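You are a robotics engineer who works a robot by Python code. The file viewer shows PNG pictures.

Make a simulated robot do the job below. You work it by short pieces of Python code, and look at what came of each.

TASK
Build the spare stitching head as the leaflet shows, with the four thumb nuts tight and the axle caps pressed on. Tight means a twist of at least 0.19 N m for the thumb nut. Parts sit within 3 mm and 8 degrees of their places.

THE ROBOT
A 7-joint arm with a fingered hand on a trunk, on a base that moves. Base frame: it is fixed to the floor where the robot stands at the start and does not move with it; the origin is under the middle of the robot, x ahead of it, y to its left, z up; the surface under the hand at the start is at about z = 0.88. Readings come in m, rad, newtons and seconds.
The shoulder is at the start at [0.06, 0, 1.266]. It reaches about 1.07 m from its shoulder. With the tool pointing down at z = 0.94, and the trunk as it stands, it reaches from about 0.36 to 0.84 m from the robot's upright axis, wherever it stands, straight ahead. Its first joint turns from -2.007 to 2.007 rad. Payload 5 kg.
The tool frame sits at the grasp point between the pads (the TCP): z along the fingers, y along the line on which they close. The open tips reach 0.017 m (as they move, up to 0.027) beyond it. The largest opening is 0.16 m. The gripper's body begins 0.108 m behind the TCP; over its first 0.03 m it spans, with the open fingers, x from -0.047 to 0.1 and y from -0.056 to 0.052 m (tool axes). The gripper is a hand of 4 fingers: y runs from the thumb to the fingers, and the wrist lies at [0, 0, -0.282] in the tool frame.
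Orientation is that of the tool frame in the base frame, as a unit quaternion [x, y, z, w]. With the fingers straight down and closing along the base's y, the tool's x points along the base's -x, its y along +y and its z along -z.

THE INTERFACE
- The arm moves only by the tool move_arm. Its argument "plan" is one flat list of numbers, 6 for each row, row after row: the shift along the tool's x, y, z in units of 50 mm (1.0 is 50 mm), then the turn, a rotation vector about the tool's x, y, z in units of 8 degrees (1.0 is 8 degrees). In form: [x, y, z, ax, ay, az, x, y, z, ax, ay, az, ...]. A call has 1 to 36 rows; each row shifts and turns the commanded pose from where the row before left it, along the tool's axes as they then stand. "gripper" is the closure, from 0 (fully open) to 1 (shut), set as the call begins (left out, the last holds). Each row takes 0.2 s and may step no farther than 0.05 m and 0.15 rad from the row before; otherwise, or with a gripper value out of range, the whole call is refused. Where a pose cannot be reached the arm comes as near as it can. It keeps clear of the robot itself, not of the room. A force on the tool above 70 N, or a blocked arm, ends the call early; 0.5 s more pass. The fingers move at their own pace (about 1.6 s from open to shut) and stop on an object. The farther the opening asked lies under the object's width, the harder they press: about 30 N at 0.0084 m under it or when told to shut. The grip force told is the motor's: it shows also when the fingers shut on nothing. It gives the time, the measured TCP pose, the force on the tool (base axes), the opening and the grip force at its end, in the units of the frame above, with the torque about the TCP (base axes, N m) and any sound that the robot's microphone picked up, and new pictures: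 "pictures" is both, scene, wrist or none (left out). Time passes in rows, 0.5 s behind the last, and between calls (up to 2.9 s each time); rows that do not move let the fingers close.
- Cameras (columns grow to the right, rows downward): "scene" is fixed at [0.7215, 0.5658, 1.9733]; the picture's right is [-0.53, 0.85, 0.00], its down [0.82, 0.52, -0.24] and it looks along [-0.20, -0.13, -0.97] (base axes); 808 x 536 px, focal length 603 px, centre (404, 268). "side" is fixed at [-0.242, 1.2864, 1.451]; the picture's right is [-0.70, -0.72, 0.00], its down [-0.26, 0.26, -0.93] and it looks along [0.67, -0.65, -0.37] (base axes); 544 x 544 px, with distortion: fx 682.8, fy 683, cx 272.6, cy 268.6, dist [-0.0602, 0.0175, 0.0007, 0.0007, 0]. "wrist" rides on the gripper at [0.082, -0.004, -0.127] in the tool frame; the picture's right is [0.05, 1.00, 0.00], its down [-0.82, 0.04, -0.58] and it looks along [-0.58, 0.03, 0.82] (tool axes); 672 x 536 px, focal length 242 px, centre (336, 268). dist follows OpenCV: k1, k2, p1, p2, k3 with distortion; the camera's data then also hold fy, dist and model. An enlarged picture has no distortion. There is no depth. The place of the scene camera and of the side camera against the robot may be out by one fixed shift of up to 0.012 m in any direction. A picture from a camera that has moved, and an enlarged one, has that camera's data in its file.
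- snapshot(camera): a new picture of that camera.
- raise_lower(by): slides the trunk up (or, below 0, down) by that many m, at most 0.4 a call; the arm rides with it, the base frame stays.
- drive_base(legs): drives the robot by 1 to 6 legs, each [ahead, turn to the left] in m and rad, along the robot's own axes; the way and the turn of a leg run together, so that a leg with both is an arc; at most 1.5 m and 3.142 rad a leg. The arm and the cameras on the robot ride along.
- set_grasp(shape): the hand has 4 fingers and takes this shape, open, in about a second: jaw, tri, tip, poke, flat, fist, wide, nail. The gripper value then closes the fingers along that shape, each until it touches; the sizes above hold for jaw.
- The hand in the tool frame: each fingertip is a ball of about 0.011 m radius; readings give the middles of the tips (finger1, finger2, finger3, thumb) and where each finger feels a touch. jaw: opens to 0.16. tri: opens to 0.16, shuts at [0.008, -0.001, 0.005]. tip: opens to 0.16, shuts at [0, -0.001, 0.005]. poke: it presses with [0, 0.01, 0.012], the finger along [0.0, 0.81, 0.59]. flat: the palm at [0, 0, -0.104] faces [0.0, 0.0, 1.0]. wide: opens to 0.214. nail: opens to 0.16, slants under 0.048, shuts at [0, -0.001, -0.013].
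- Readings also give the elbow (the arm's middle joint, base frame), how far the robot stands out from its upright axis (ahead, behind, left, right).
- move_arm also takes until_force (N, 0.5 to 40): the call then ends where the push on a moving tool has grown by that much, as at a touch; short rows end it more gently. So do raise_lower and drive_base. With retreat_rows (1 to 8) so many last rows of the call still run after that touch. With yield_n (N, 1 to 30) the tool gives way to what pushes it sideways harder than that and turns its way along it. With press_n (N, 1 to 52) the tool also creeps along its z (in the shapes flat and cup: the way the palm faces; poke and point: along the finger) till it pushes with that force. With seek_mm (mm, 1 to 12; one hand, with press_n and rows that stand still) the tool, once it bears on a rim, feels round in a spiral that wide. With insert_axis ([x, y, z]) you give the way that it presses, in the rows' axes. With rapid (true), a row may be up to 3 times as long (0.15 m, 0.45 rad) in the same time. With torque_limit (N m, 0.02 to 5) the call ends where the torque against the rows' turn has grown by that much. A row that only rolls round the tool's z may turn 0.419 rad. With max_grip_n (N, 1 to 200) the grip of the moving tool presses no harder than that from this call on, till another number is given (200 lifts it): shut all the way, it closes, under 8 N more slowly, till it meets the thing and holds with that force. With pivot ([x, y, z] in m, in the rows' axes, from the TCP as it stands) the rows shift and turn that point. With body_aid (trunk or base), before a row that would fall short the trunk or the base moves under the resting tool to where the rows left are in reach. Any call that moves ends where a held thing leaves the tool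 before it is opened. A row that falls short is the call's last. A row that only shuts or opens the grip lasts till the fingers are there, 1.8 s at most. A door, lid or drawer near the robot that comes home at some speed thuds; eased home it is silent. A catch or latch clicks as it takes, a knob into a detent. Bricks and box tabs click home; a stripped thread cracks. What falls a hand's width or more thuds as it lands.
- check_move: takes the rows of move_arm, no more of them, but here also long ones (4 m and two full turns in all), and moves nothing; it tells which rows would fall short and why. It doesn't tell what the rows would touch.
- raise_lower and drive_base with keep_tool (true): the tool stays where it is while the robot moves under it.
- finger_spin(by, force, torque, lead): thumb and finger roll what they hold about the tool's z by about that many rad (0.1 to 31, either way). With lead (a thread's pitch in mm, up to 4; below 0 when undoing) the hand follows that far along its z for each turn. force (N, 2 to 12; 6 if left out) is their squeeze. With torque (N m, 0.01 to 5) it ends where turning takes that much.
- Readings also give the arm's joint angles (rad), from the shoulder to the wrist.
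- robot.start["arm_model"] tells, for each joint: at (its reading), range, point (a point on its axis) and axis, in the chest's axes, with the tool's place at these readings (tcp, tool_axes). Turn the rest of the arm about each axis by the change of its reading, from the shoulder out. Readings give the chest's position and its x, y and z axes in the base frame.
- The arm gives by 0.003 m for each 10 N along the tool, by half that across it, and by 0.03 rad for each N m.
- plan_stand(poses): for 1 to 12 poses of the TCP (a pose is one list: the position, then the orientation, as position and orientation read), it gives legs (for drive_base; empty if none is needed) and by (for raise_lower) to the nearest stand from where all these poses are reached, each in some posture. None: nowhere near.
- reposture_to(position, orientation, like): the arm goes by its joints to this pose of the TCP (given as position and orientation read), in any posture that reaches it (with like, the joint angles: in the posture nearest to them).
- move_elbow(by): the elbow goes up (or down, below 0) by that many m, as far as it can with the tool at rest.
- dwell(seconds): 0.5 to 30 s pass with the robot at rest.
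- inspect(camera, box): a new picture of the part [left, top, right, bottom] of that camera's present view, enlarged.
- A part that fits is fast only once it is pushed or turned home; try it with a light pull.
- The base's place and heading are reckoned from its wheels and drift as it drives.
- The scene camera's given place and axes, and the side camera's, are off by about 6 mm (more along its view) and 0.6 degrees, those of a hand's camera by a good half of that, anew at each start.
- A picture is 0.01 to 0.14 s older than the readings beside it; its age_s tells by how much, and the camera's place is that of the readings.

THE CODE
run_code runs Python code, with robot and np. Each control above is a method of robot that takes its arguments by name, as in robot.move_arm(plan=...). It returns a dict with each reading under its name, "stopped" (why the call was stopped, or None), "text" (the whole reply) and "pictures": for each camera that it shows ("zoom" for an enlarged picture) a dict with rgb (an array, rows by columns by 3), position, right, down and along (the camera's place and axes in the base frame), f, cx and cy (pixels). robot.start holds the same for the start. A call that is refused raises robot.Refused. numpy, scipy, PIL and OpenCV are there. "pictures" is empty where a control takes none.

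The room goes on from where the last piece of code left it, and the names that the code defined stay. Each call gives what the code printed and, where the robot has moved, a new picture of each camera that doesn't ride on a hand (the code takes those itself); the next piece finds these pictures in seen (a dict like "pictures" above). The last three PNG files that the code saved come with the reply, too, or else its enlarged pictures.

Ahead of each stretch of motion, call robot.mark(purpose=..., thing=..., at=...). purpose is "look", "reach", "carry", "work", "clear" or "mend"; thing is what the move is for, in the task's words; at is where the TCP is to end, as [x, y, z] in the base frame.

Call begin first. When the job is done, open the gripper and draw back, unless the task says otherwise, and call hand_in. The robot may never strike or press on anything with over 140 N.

Request:
begin()

```text
The code runs in /workdir/runs/start0.
clock: 0.0
position: [0.4848, 0.2506, 1.2047]
orientation: [0.0, 1.0, -0.001, 0.0]
ft_force: [-1.0, -0.4, 0.3]
ft_torque: [0.01, 0.01, 0.0]
finger_gap: 0.1601
gripper_force: 0.0
shape: jaw
fingertips: [[0.0307, 0.0902, 0.0069], [0.0002, 0.0903, 0.0067], [-0.0298, 0.0901, 0.0063], [-0.0001, -0.0915, 0.0037]]
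joint angles: [-0.393, 0.23, 0.159, 1.826, -0.398, 1.281, -1.361]
elbow: [0.1714, 0.0538, 1.6329]
trunk travel left (down, up): [-0.875, 0.115]
robot x, y, heading: [0.0013, 0.0033, 0.004]
stands out: [0.539, 0.302, 0.352, 0.345]
chest position: [0.0003, -0.0006, 1.2666]
chest axes: [[1.0, 0.0, 0.0], [0.0, 1.0, -0.0001], [0.0, 0.0001, 1.0]]
at 0 s; pictures: scene, side
```

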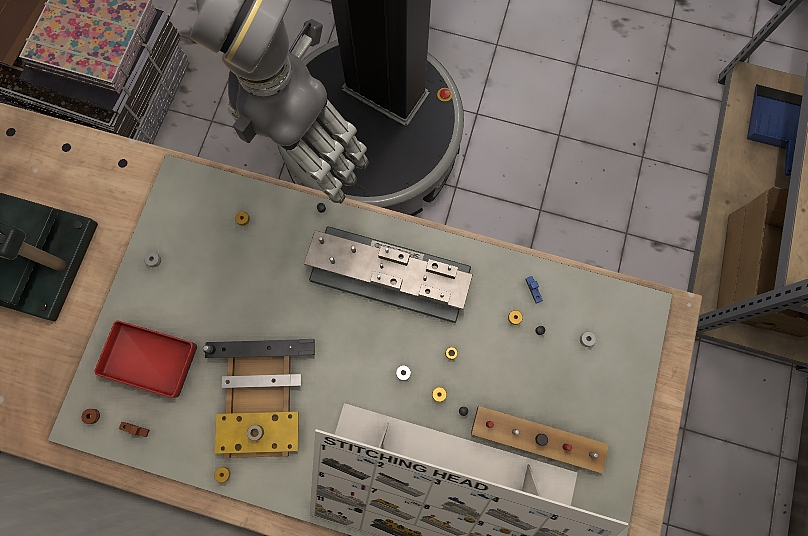

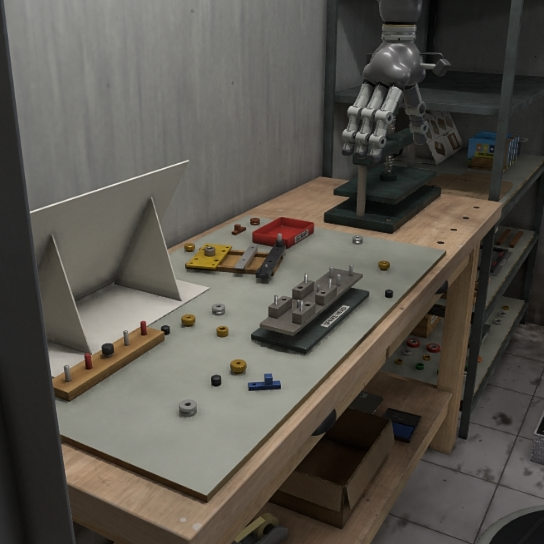

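```python
import os
from PIL import Image
print(robot.start.keys())
for k,v in robot.start.items():
    if k not in('pictures','text'): print(k,v)
for k,v in robot.start['pictures'].items(): print(k,{a:b for a,b in v.items() if a!='rgb'})
r=robot.inspect(camera='scene',box=[300,410,640,536])
print(r['text'])
z=r['pictures']['zoom'];print({a:b for a,b in z.items() if a!='rgb'}, z['rgb'].shape)
Image.fromarray(z['rgb']).save('leaf.png')
r=robot.snapshot(camera='wrist'); print(r['text'])
Image.fromarray(r['pictures']['wrist']['rgb']).save('w0.png')
```

```text
dict_keys(['stopped', 'text', 'clock', 'position', 'orientation', 'ft_force', 'ft_torque', 'finger_gap', 'gripper_force', 'shape', 'fingertips', 'joint angles', 'elbow', 'trunk travel left (down, up)', 'robot x, y, heading', 'stands out', 'chest position', 'chest axes', 'pictures', 'arm_model'])
stopped None
clock 0.0
position [0.4848, 0.2506, 1.2047]
orientation [0.0, 1.0, -0.001, 0.0]
ft_force [-1.0, -0.4, 0.3]
ft_torque [0.01, 0.01, 0.0]
finger_gap 0.1601
gripper_force 0.0
shape jaw
fingertips [[0.0307, 0.0902, 0.0069], [0.0002, 0.0903, 0.0067], [-0.0298, 0.0901, 0.0063], [-0.0001, -0.0915, 0.0037]]
joint angles [-0.393, 0.23, 0.159, 1.826, -0.398, 1.281, -1.361]
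elbow [0.1714, 0.0538, 1.6329]
trunk travel left (down, up) [-0.875, 0.115]
robot x, y, heading [0.0013, 0.0033, 0.004]
stands out [0.539, 0.302, 0.352, 0.345]
chest position [0.0003, -0.0006, 1.2666]
chest axes [[1.0, 0.0, 0.0], [0.0, 1.0, -0.0001], [0.0, 0.0001, 1.0]]
arm_model {'at': [-0.39287, 0.23038, 0.15865, 1.82614, -0.39776, 1.28142, -1.36153], 'range': [[-1.95477, 1.95477], [-0.31416, 2.70526], [-2.56563, 2.56563], [0.03491, 2.56563], [-2.86234, 2.86234], [-2.86234, 2.86234], [-3.00197, 3.00197]], 'point': [[0.06, -0.0002, -0.0999], [0.06, -0.0002, 0.0001], [0.0844, 0.0099, 0.1131], [0.1742, 0.0539, 0.3678], [0.2846, 0.1222, 0.3445], [0.4845, 0.2492, 0.2205], [0.4845, 0.2493, 0.1505]], 'axis': [[0.0, 0.0001, -1.0], [-0.3828, 0.9238, 0.0001], [0.2108, 0.0873, 0.9736], [-0.5201, 0.8533, 0.0362], [0.7476, 0.4754, -0.4639], [-0.1799, 0.8471, -0.5], [0.0001, 0.0002, -1.0]], 'slides': [False, False, False, False, False, False, False], 'tcp': [0.4845, 0.2493, -0.0613], 'tool_axes': [[-1.0, -0.0001, -0.0001], [-0.0001, 1.0, 0.0002], [0.0001, 0.0002, -1.0]]}
scene {'position': array([0.7215, 0.5658, 1.9733]), 'right': array([-0.5303,  0.8478,  0.    ]), 'down': array([ 0.8238,  0.5152, -0.2366]), 'along': array([-0.2006, -0.1255, -0.9716]), 'f': 603.1, 'cx': 404.0, 'cy': 268.0, 'age_s': 0.027}
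wrist {'position': array([0.4018, 0.2451, 1.331 ]), 'right': array([-5.100e-02,  9.987e-01, -7.000e-04]), 'down': array([0.8151, 0.042 , 0.5778]), 'along': array([ 0.5771,  0.029 , -0.8162]), 'f': 241.9, 'cx': 336.0, 'cy': 268.0, 'age_s': 0.016}
side {'position': array([-0.242 ,  1.2864,  1.451 ]), 'right': array([-0.6988, -0.7153,  0.    ]), 'down': array([-0.2631,  0.257 , -0.9299]), 'along': array([ 0.6652, -0.6498, -0.3677]), 'f': 682.8, 'cx': 272.6, 'cy': 268.6, 'fy': 683.0, 'dist': array([-0.0602,  0.0175,  0.0007,  0.0007,  0.    ]), 'model': 'radial', 'age_s': 0.038}
2.38 times; it has an f, cx and cy of its own
{'position': array([0.7215, 0.5658, 1.9733]), 'right': array([-0.5303,  0.8478,  0.    ]), 'down': array([ 0.8238,  0.5152, -0.2366]), 'along': array([-0.2006, -0.1255, -0.9716]), 'f': 1433.2, 'cx': 247.2, 'cy': -100.9, 'age_s': 0.027} (536, 808, 3)
taken
at 0 s; pictures: leaf.png, w0.png
```

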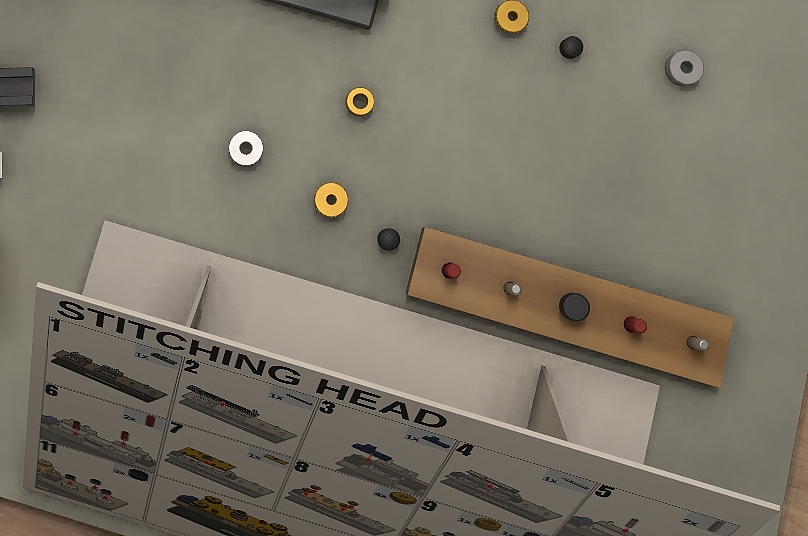

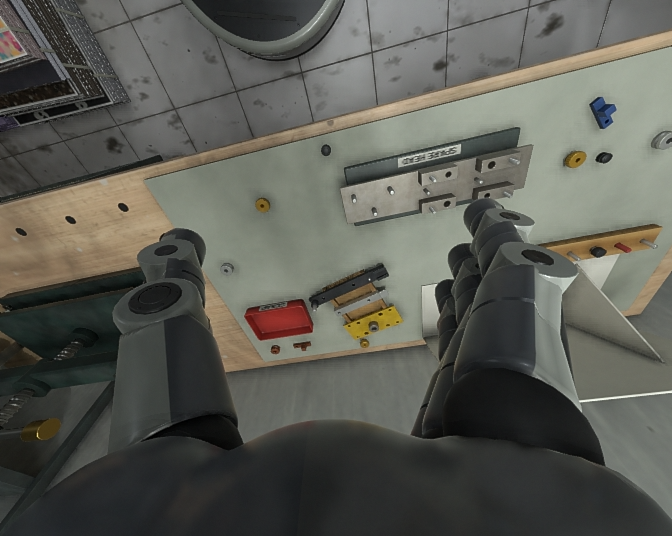

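```python
def zoom(cam,box,name):
    r=robot.inspect(camera=cam,box=box); z=r['pictures']['zoom']
    Image.fromarray(z['rgb']).save(name); return z
Z={}
Z['l1']=zoom('scene',[305,435,440,525],'l1.png')
Z['l2']=zoom('scene',[400,446,535,536],'l2.png')
Z['l3']=zoom('scene',[500,446,635,536],'l3.png')
```

```text
at 0 s; pictures: l1.png, l2.png, l3.png
```

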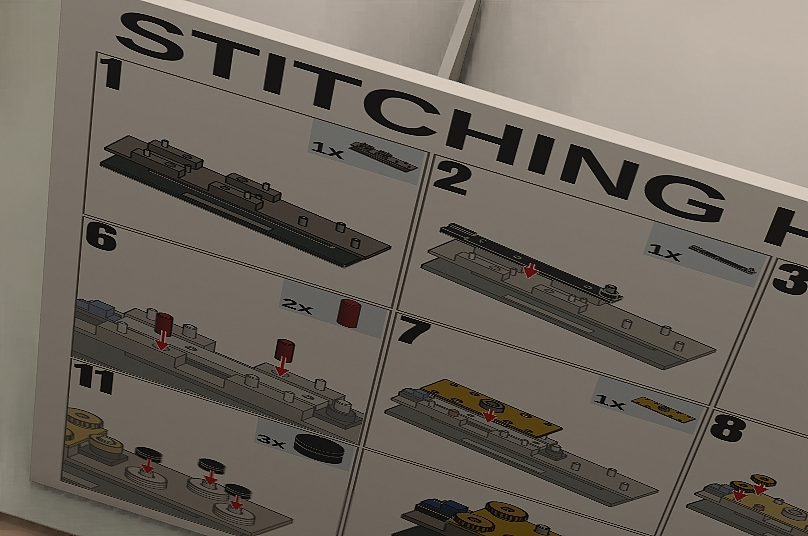

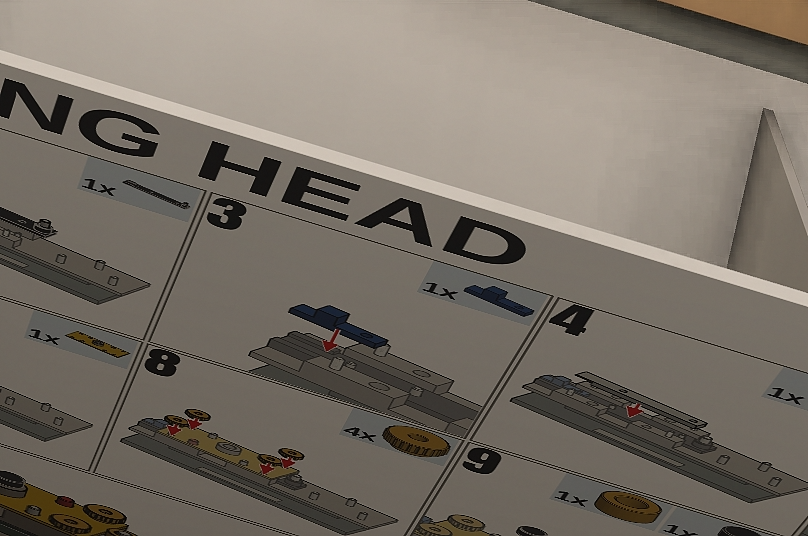

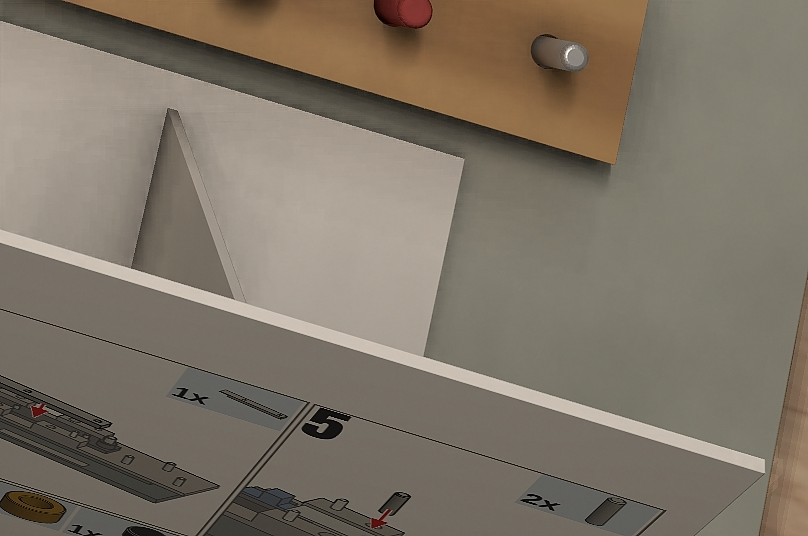

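```python
Z['base']=zoom('scene',[298,215,478,335],'a.png')
Z['rack']=zoom('scene',[170,330,380,470],'b.png')
Z['blue']=zoom('scene',[480,265,615,355],'c.png')
```

```text
at 0 s; pictures: a.png, b.png, c.png
```

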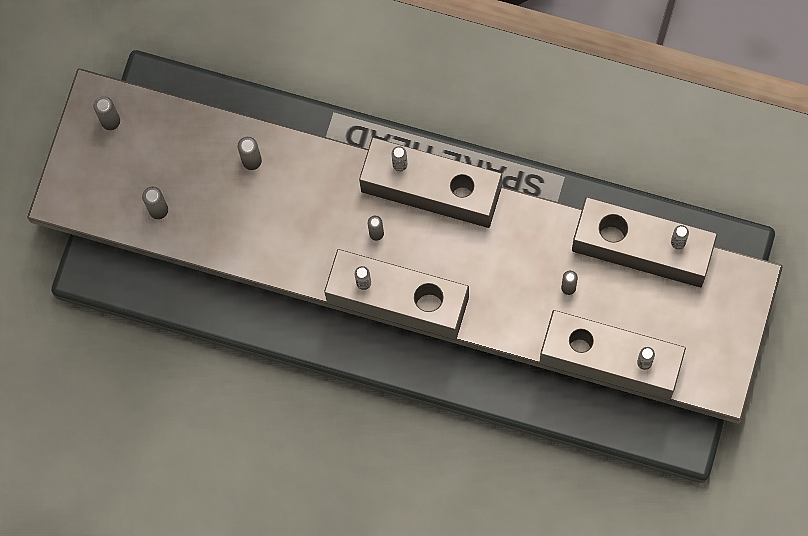

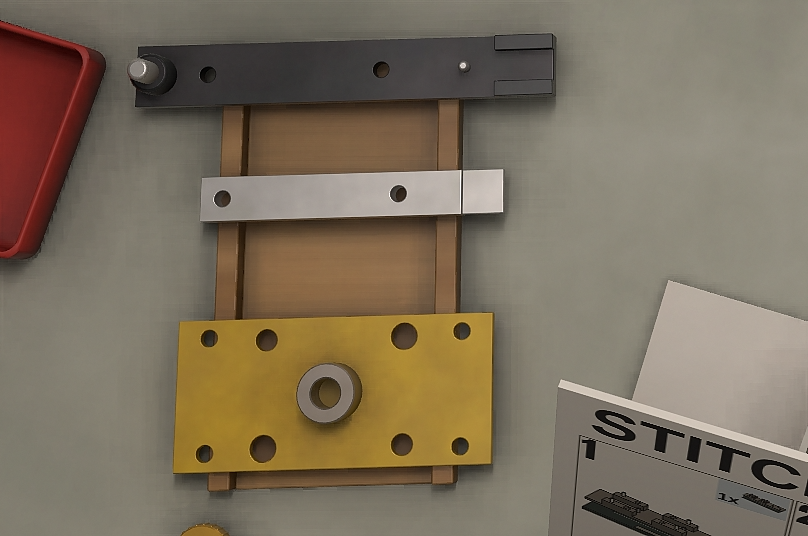

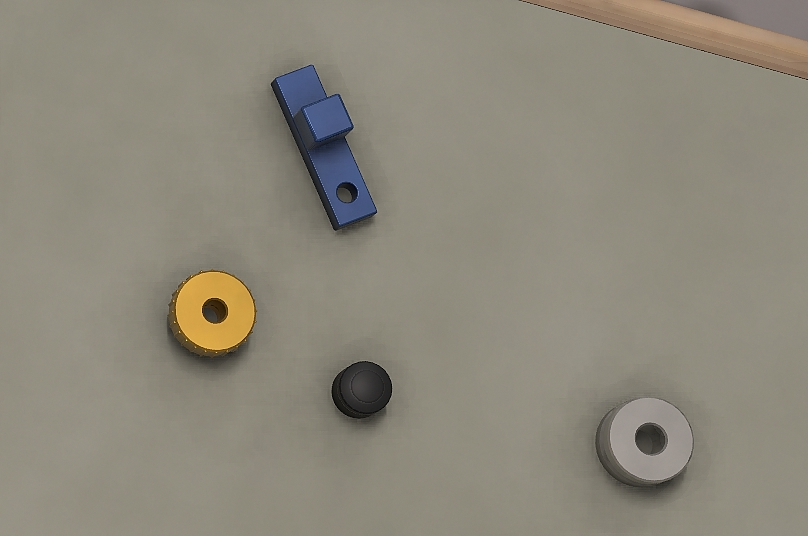

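```python
Z['sbase']=zoom('side',[245,245,375,375],'a.png')
Z['srack']=zoom('side',[175,195,325,305],'b.png')
Z['spins']=zoom('side',[45,285,205,425],'c.png')
```

```text
at 0 s; pictures: a.png, b.png, c.png
```

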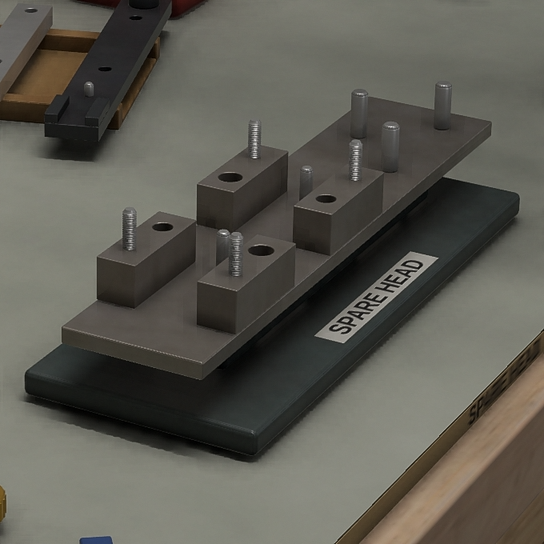

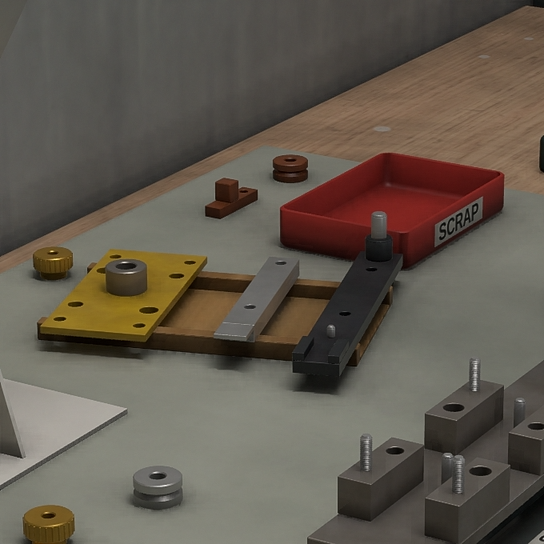

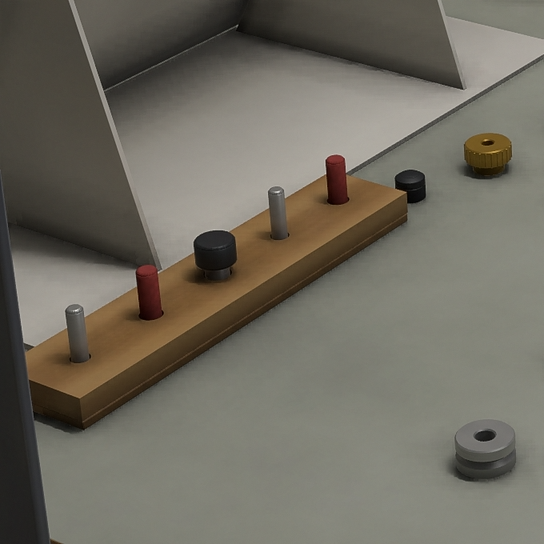

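```python
import cv2
SC={k:v for k,v in robot.start['pictures']['scene'].items()}
SD={k:v for k,v in robot.start['pictures']['side'].items()}
def mosaic(cam,box,S=6):
    base=SC if cam=='scene' else SD
    W,H=(808,536) if cam=='scene' else (544,544)
    bw,bh=W//S,H//S
    l,t,rr,b=box
    out=np.zeros(((b-t)*S,(rr-l)*S,3),np.float32); wt=np.zeros(out.shape[:2],np.float32)
    F=base['f']*S; CX=(base['cx']-l)*S; CY=(base['cy']-t)*S
    xs=list(range(l,rr-bw,bw-8))+[max(0,min(rr-bw,W-bw))]; ys=list(range(t,b-bh,bh-8))+[max(0,min(b-bh,H-bh))]
    for y in ys:
        for x in xs:
            z=robot.inspect(camera=cam,box=[x,y,x+bw,y+bh])['pictures']['zoom']
            s=F/z['f']
            # pixel centre convention: continuous coords u=px+0.5
            M=np.array([[s,0,CX-s*z['cx']+0.5*s-0.5],[0,s,CY-s*z['cy']+0.5*s-0.5]])
            m=np.ones(z['rgb'].shape[:2],np.float32); m[:3]=0;m[-3:]=0;m[:,:3]=0;m[:,-3:]=0; m+=1e-3
            w=cv2.warpAffine(m,M,out.shape[1::-1])
            out+=cv2.warpAffine(z['rgb'].astype(np.float32),M,out.shape[1::-1],flags=cv2.INTER_CUBIC,borderMode=cv2.BORDER_REPLICATE)*w[...,None]; wt+=w
    out/=np.maximum(wt,1e-6)[...,None]
    d=dict(position=z['position'],right=z['right'],down=z['down'],along=z['along'],f=F,cx=CX,cy=CY,rgb=np.clip(out,0,255).astype(np.uint8))
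    return d
M0=mosaic('scene',[60,140,700,536])
Image.fromarray(M0['rgb']).save('/workdir/runs/start0/M0.jpg',quality=95)
print(M0['rgb'].shape, M0['f'],M0['cx'],M0['cy'])
Image.fromarray(M0['rgb'][(420-140)*6:,(305-60)*6:(640-60)*6]).save('a.png')
```

```text
(2376, 3840, 3) 3618.6000000000004 2064.0 768.0
at 0 s; pictures: none, as the robot has not moved
```

```python
def px(z,u,v,to=None):
    # pixel in z -> pixel in 'to' (same camera)
    to=to or M0
    return np.array([(u-z['cx'])/z['f']*to['f']+to['cx'],(v-z['cy'])/z['f']*to['f']+to['cy']])
# grid points: (col,row) in panel units
src=[px(Z['l1'],97,52),px(Z['l1'],432,153),px(Z['l1'],83,214),px(Z['l1'],393,310),px(Z['l1'],71,357),px(Z['l1'],361,447),px(Z['l2'],555,295),px(Z['l2'],468,440),px(Z['l3'],308,403),px(Z['l3'],665,510),px(Z['l1'],61,481)]
dst=np.array([[0,0],[1,0],[0,1],[1,1],[0,2],[1,2],[3,0],[3,1],[4,0],[5,0],[0,3]],float)
PW,PH=520,520
Hm,_=cv2.findHomography(np.array(src),dst*[PW,PH]+[20,20])
print(cv2.perspectiveTransform(np.array(src)[None],Hm)[0].round())
R=cv2.warpPerspective(M0['rgb'],Hm,(5*PW+40,3*PH+40),flags=cv2.INTER_CUBIC)
R=np.clip((R.astype(float)/150)**0.8*255,0,255).astype(np.uint8)
Image.fromarray(R[:1080,:1080]).save('r1.png');Image.fromarray(R[:1080,1040:2120]).save('r2.png');Image.fromarray(R[1040:,:1400]).save('r3.png')
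```

```text
[[  21.   21.]
 [ 540.   20.]
 [  21.  538.]
 [ 537.  541.]
 [  20. 1061.]
 [ 538. 1062.]
 [1581.   17.]
 [1582.  538.]
 [2100.   23.]
 [2619.   20.]
 [  21. 1579.]]
at 0 s; pictures: r1.png, r2.png, r3.png
```

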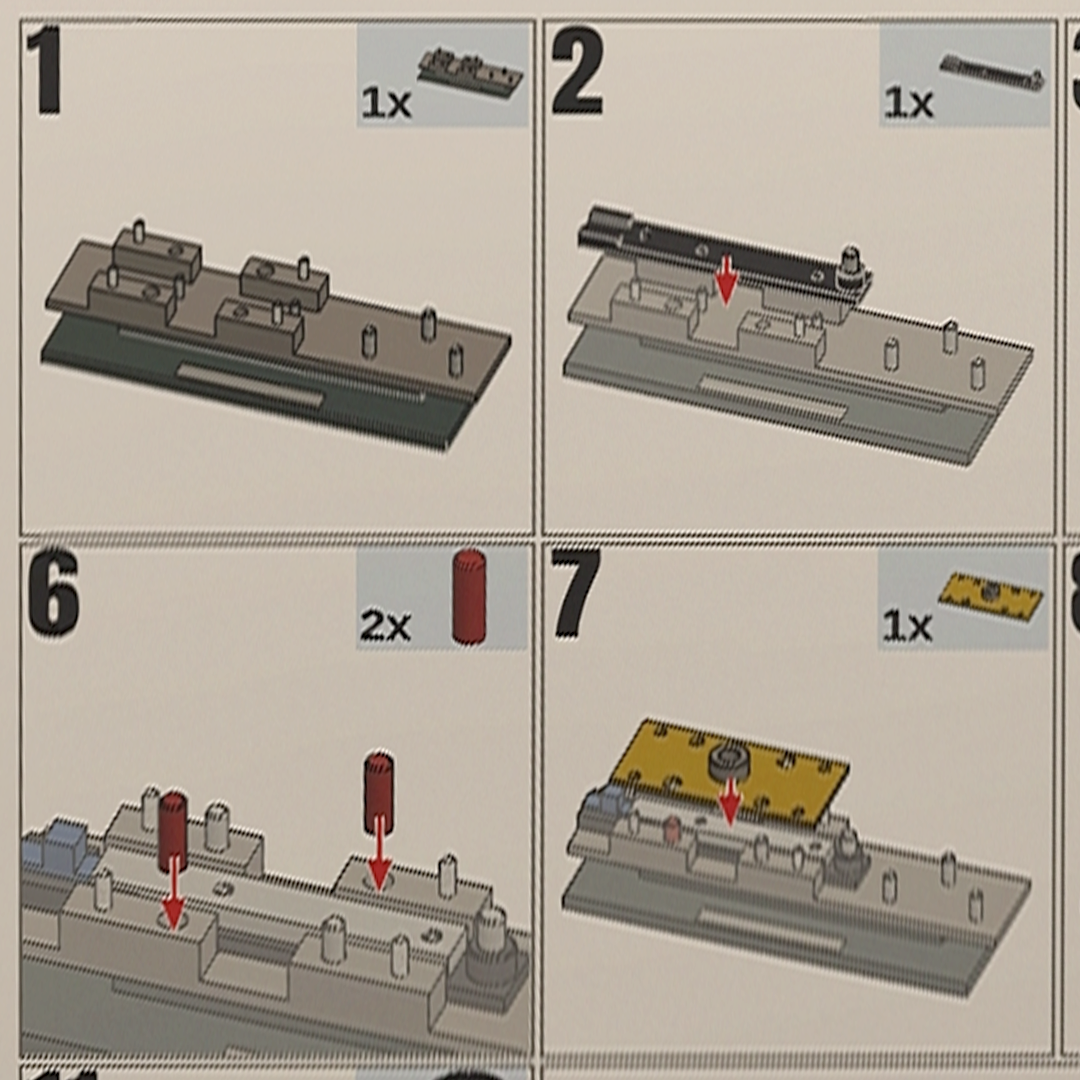

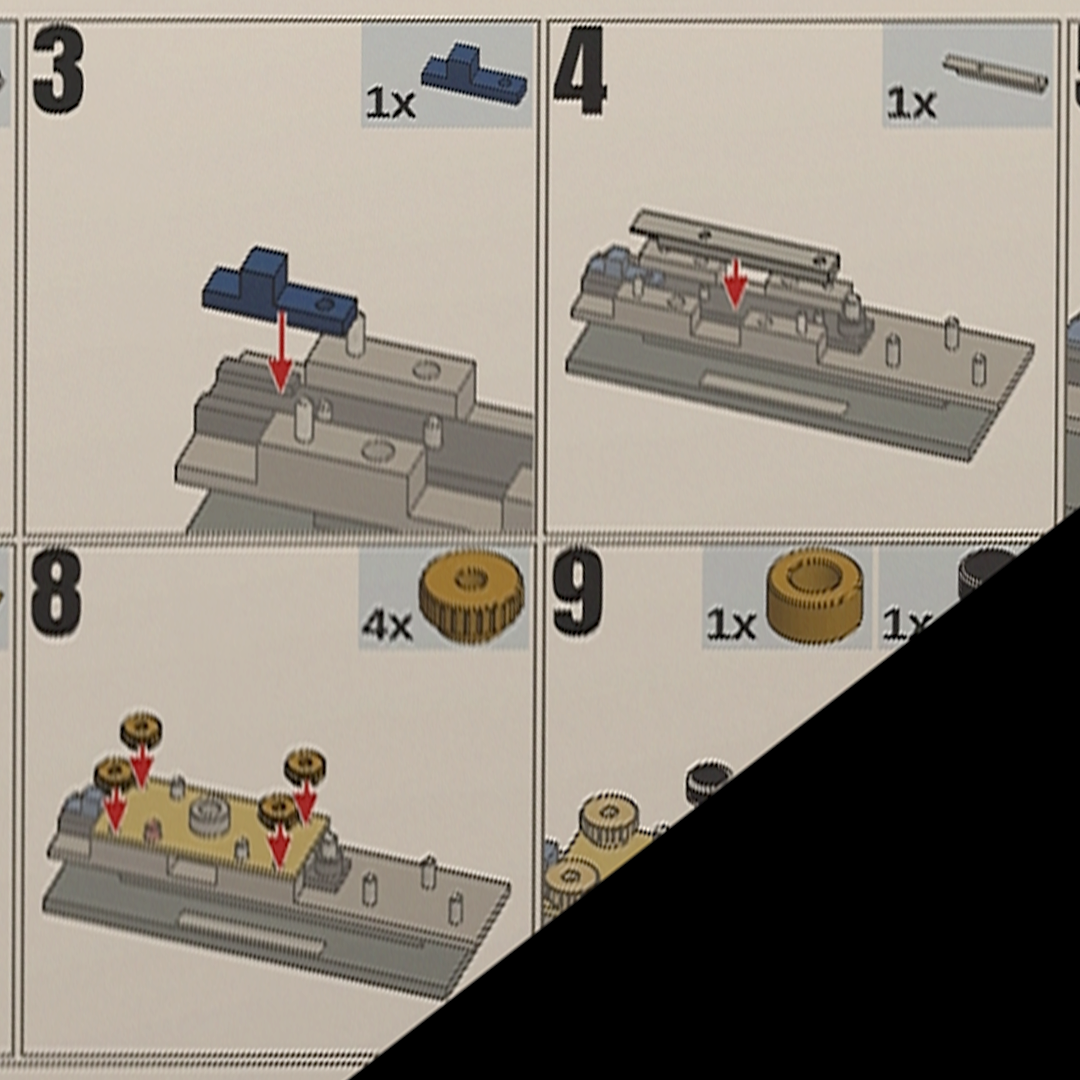

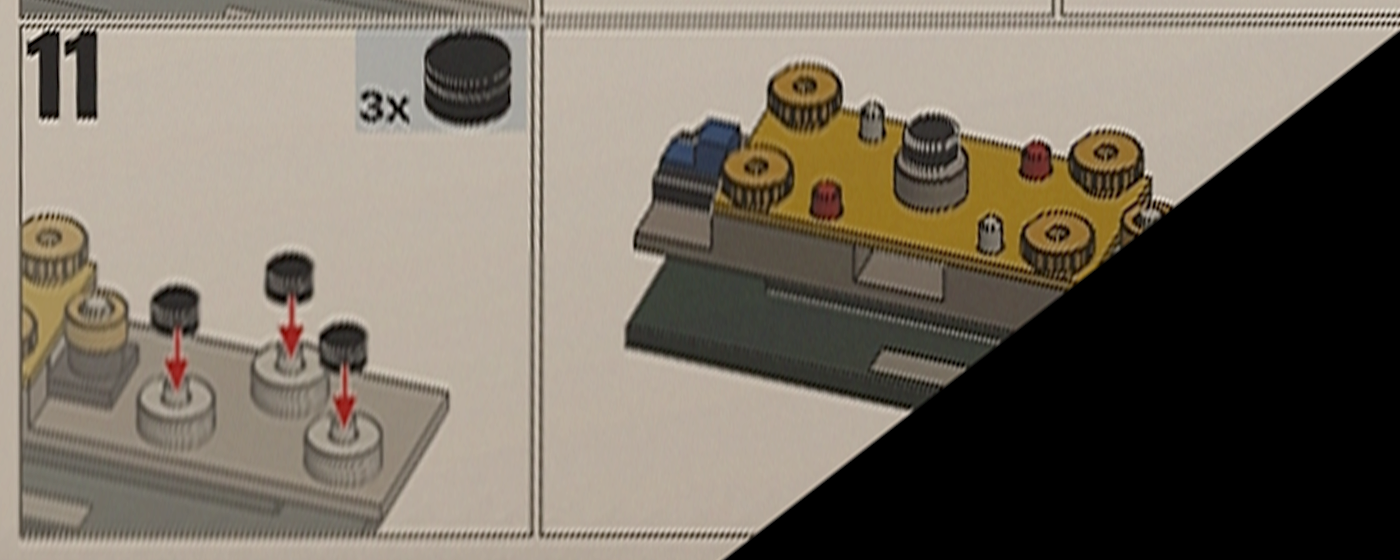

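```python
from scipy.spatial.transform import Rotation as Rot
from scipy.optimize import least_squares
from PIL import ImageDraw
M1=mosaic('side',[40,190,460,500])
Image.fromarray(M1['rgb']).save('M1.jpg',quality=95)
def Rc(z):
    R=np.array([z['right'],z['down'],z['along']],float); u,s,vt=np.linalg.svd(R); return u@vt
def proj(z,P):
    P=np.asarray(P,float); c=(P-z['position'])@Rc(z).T
    return np.stack([c[...,0]/c[...,2]*z['f']+z['cx'],c[...,1]/c[...,2]*z['f']+z['cy']],-1)
def ray(z,u,v):
    d=np.array([(u-z['cx'])/z['f'],(v-z['cy'])/z['f'],1.0])@Rc(z); return np.array(z['position'],float),d/np.linalg.norm(d)
def onz(z,u,v,h):
    o,d=ray(z,u,v); return o+d*(h-o[2])/d[2]
def tri(obs):
    A=np.zeros((3,3));b=np.zeros(3);L=[]
    for z,u,v in obs:
        o,d=ray(z,u,v);M=np.eye(3)-np.outer(d,d);A+=M;b+=M@o;L.append((o,M))
    p=np.linalg.solve(A,b);return p,[round(float(np.linalg.norm(M@(p-o)))*1000,2) for o,M in L]
def crop(z,box,s=1.0,name=None,grid=0,gain=1.0):
    l,t,r,b=[int(x) for x in box]
    M=np.array([[s,0,-l*s+0.5*s-0.5],[0,s,-t*s+0.5*s-0.5]])
    im=cv2.warpAffine(z['rgb'],M,(int((r-l)*s),int((b-t)*s)),flags=cv2.INTER_CUBIC)
    if gain!=1: im=np.clip(255*(im/255.)**(1/gain),0,255).astype(np.uint8)
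    d=dict(z);d.update(rgb=im,f=z['f']*s,cx=(z['cx']-l)*s,cy=(z['cy']-t)*s)
    if name: Image.fromarray(im).save(name)
    return d
np.set_printoptions(precision=4,suppress=True,linewidth=160)
pairs={'ax1':((103,104),(443,85)),'ax2':((152,195),(359,93)),'ax3':((248,145),(391,125)),'st_nr':((399,152),(355,142)),'st_fr':((362,271),(255,123)),'st_nl':((681,231),(236,235)),'st_fl':((647,353),(129,210)),'p1':((375,221),(306,168)),'p2':((570,276),(224,232)),
'c1':((781,265),(203,364)),'c2':((741,418),(62,326)),'c3':((78,69),(491,122))}
for k,(a,b) in pairs.items(): print(k,*tri([(Z['base'],*a),(Z['sbase'],*b)]))
print(M1['rgb'].shape)
```

```text
ax1 [0.5488 0.2876 0.9603] [6.22, 6.22]
ax2 [0.5693 0.3245 0.9604] [6.35, 6.35]
ax3 [0.5326 0.3448 0.9605] [6.05, 6.05]
st_nr [0.5072 0.399  0.9752] [6.37, 6.37]
st_fr [0.5541 0.4124 0.9742] [6.69, 6.69]
st_nl [0.4763 0.507  0.9743] [6.59, 6.59]
st_fl [0.5239 0.5209 0.9745] [6.86, 6.86]
p1 [0.5316 0.403  0.9565] [6.57, 6.57]
p2 [0.5098 0.4787 0.9559] [6.55, 6.55]
c1 [0.4576 0.5452 0.9359] [6.53, 6.53]
c2 [0.519  0.5636 0.9373] [7.1, 7.1]
c3 [0.5377 0.2643 0.9378] [5.71, 5.71]
(1860, 2520, 3)
at 0 s; pictures: 064_zoom.png, 065_zoom.png, 066_zoom.png
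```

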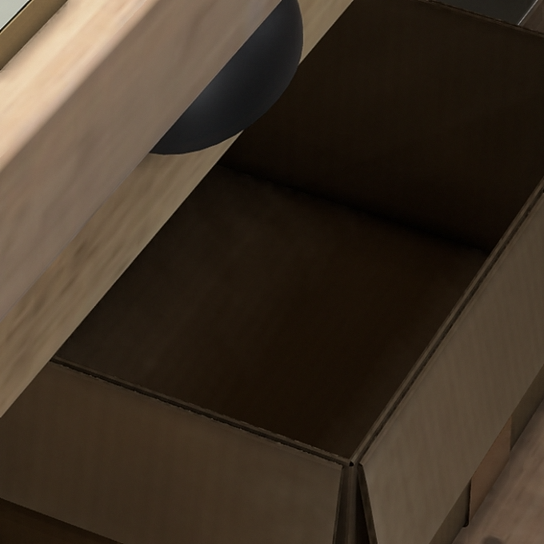

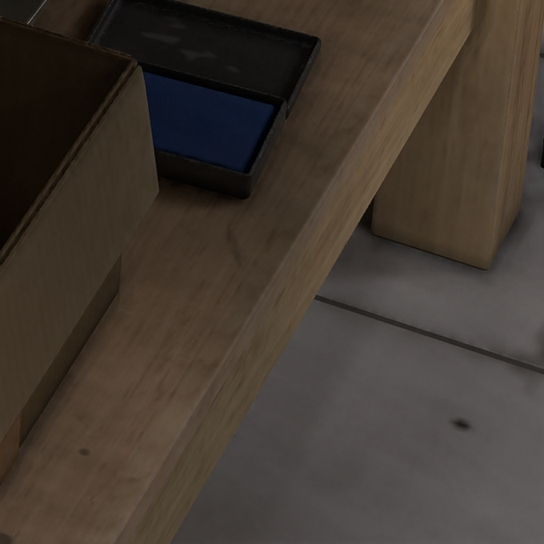

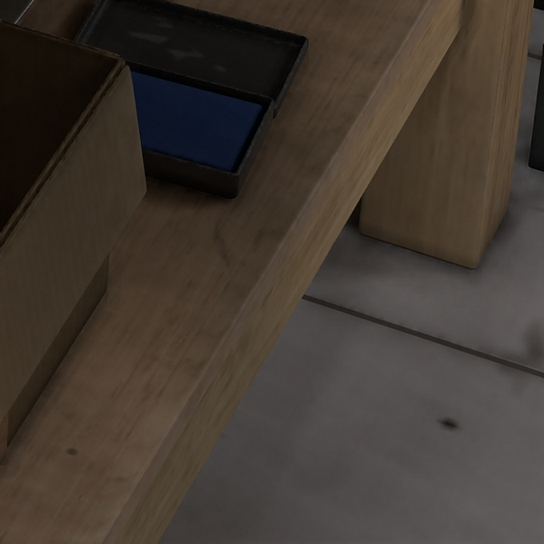

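```python
Z['wbase']=zoom('wrist',[335,105,545,245],'a.png')
Z['wrack']=zoom('wrist',[215,230,415,365],'b.png')
Z['wblue']=zoom('wrist',[500,85,672,280],'c.png')
print({a:b for a,b in Z['wbase'].items() if a!='rgb'},Z['wbase']['rgb'].shape)
```

```text
{'position': array([0.4018, 0.2451, 1.331 ]), 'right': array([-0.051 ,  0.9987, -0.0007]), 'down': array([0.8151, 0.042 , 0.5778]), 'along': array([ 0.5771,  0.029 , -0.8162]), 'f': 774.2, 'cx': 3.2, 'cy': 565.6, 'age_s': 0.016} (536, 672, 3)
at 0 s; pictures: a.png, b.png, c.png
```

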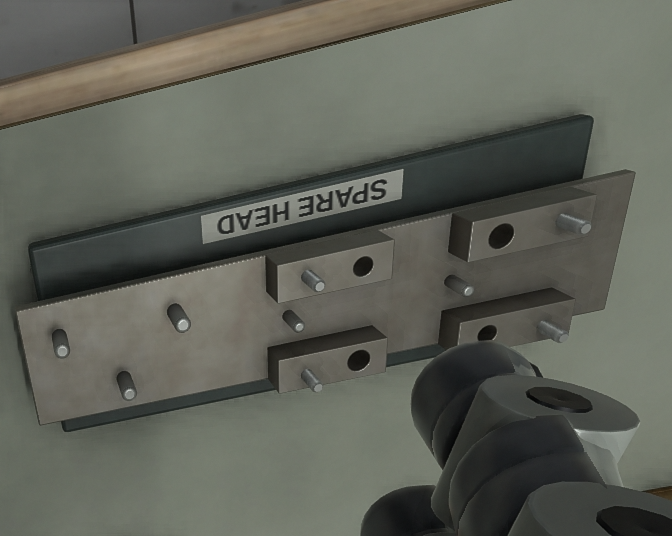

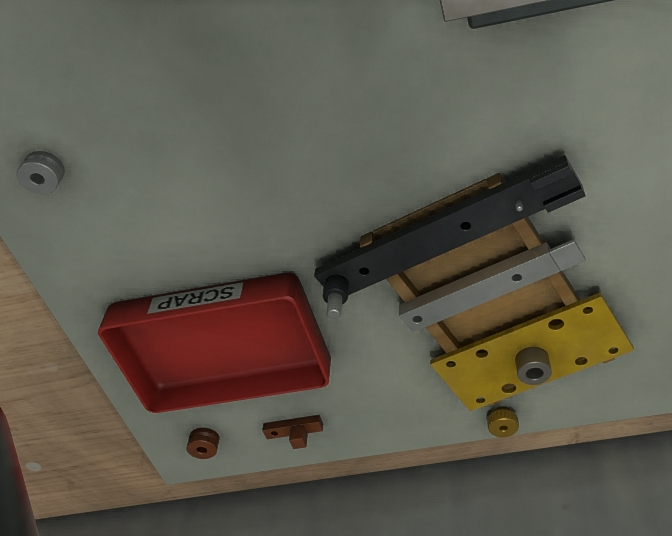

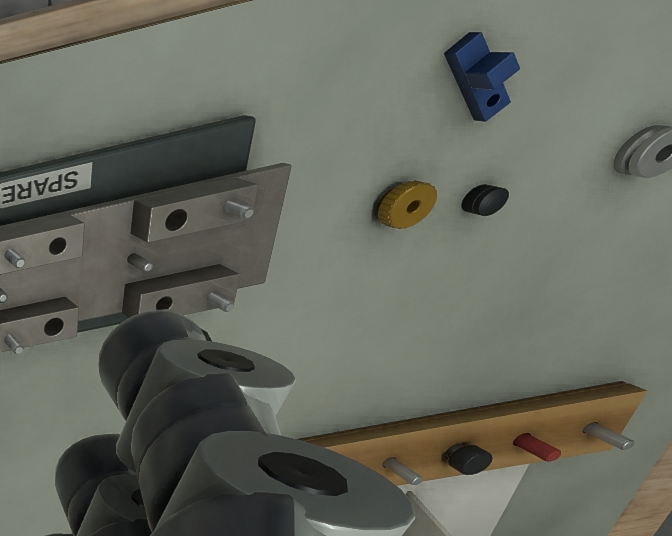

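```python
Z['hand']=zoom('scene',[255,110,390,210],'a.png')
Z['shand']=zoom('side',[330,70,450,190],'b.png')
def pose(r): return np.array(r['position']),Rot.from_quat(r['orientation']).as_matrix()
p0,R0=pose(robot.start)
T=p0+np.array(robot.start['fingertips'])@R0.T
print(T);print(proj(Z['hand'],T));print(proj(Z['shand'],T))
```

```text
[[0.4541 0.3408 1.1976]
 [0.4846 0.3409 1.1978]
 [0.5146 0.3407 1.1982]
 [0.4849 0.1591 1.2012]]
[[651.381  256.2687]
 [587.2209 349.7211]
 [522.0961 442.1714]
 [  5.404    2.3114]]
[[238.8543 399.2184]
 [175.6855 386.6521]
 [116.1042 374.0803]
 [439.8737 315.7655]]
at 0 s; pictures: a.png, b.png
```

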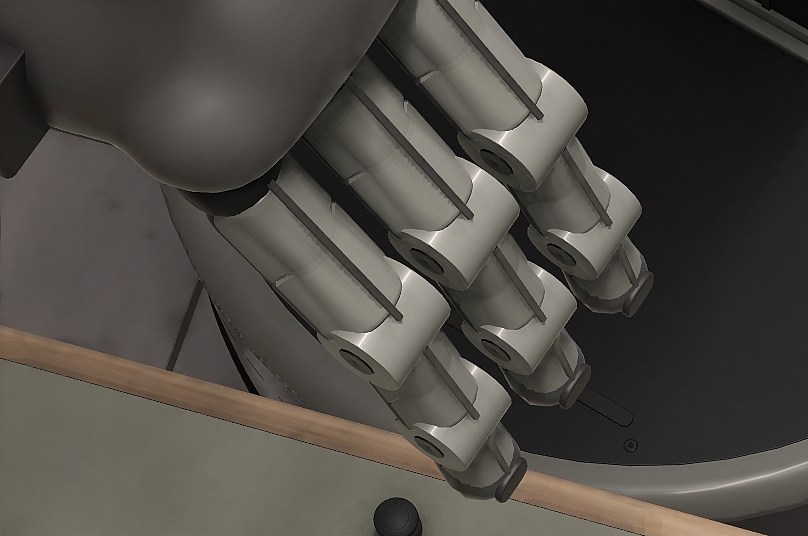

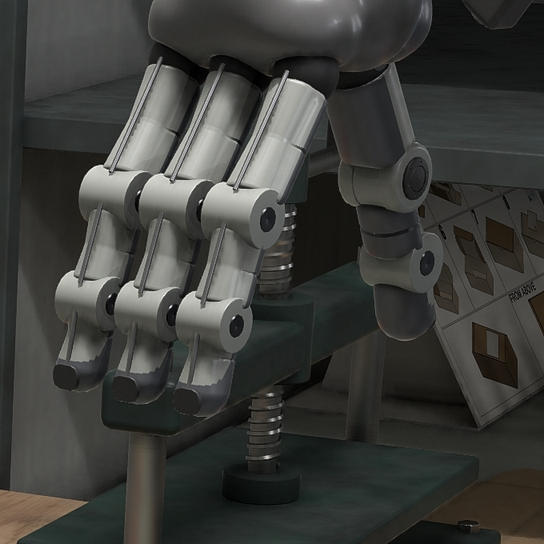

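```python
def cz(M,l,t,r,b,S=6,name=None,gain=1,base=None):
    base=base or (SC if M is M0 else SD)
    a=px(base,l,t,M);c=px(base,r,b,M)
    return crop(M,[a[0],a[1],c[0],c[1]],S/6,name,gain=gain)
C={}
C['base']=cz(M0,298,220,478,330,6,'a.png')
C['rack']=cz(M0,195,330,325,490,7,'b.png',gain=1.3)
C['sbase']=cz(M1,245,255,375,360,8,'c.png',gain=1.3)
```

```text
at 0 s; pictures: a.png, b.png, c.png
```

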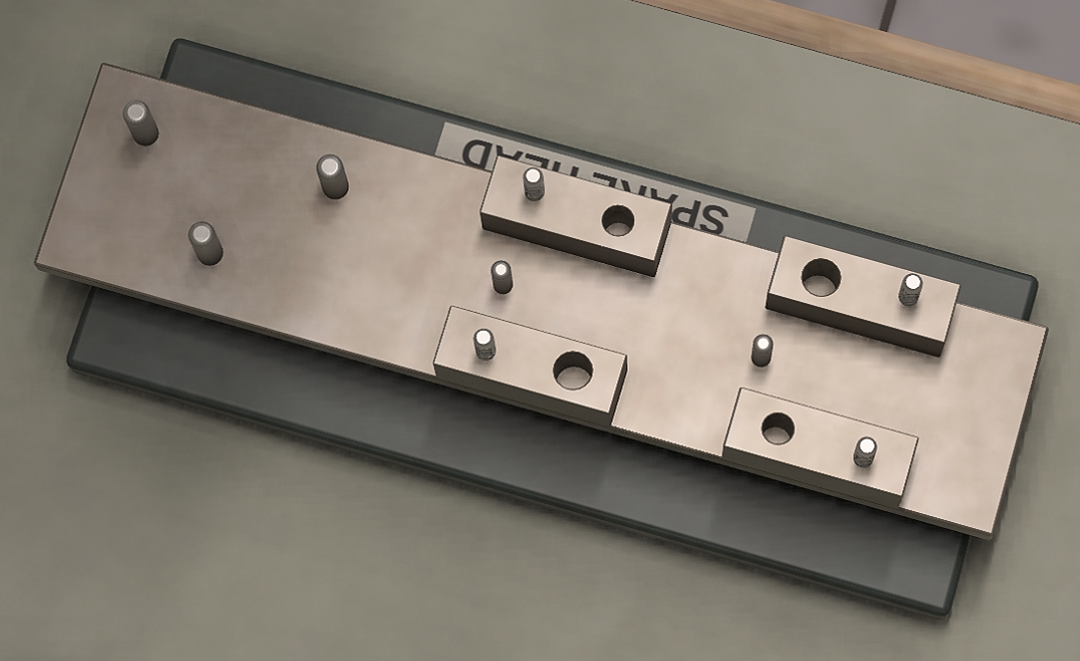

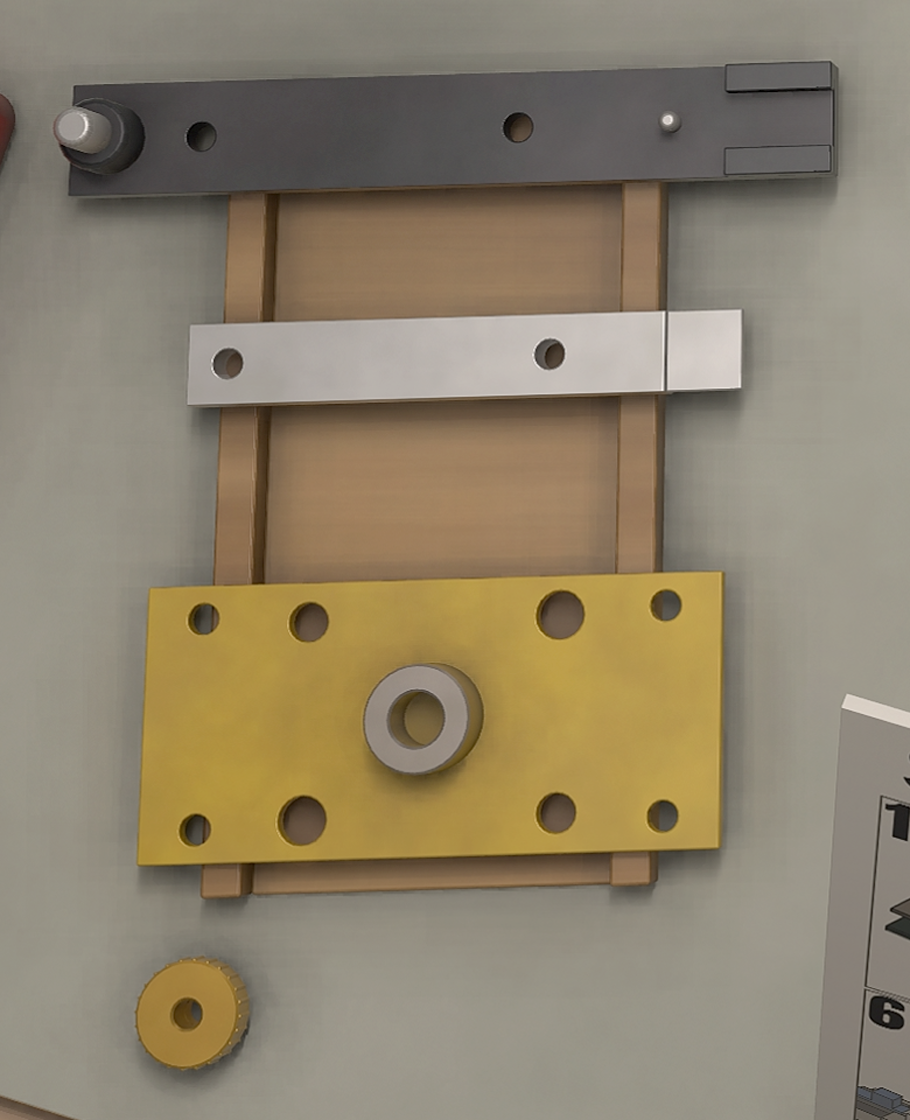

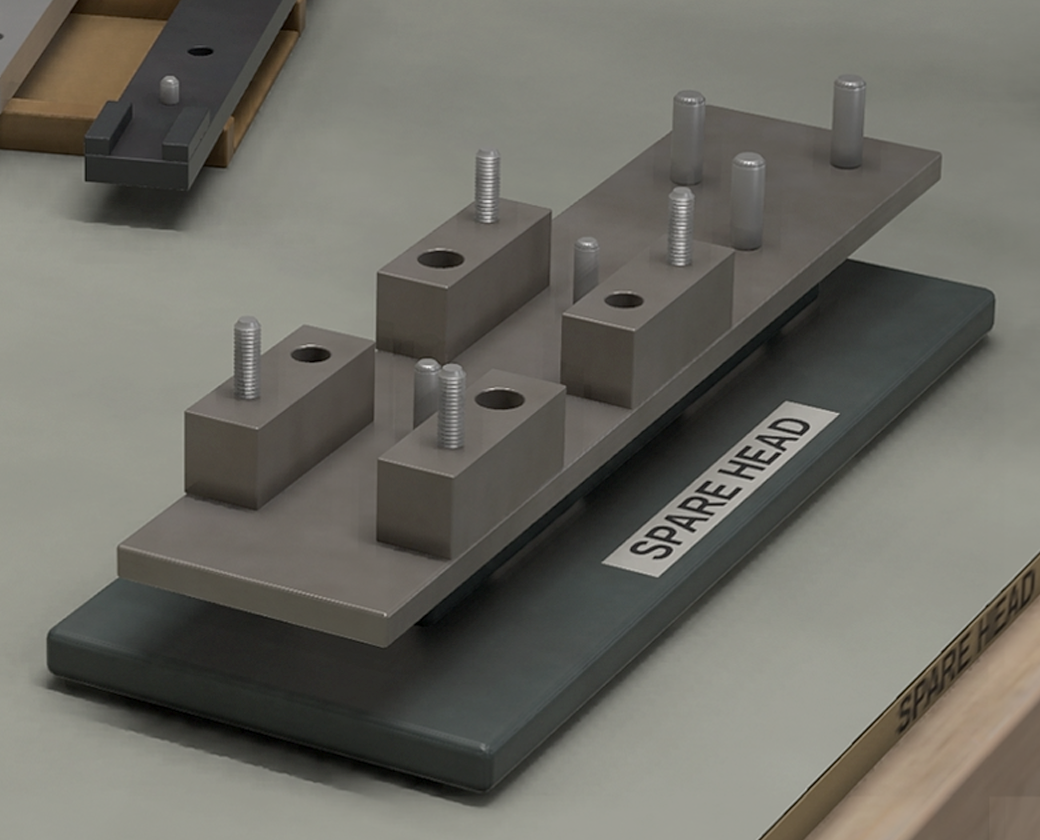

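```python
C['srack']=cz(M1,178,210,298,290,9,'a.png',gain=1.4)
C['ssm']=cz(M1,150,295,290,425,8,'b.png',gain=1.3)
C['sm']=cz(M0,385,265,615,480,5,'c.png',gain=1.2)
```

```text
at 0 s; pictures: a.png, b.png, c.png
```

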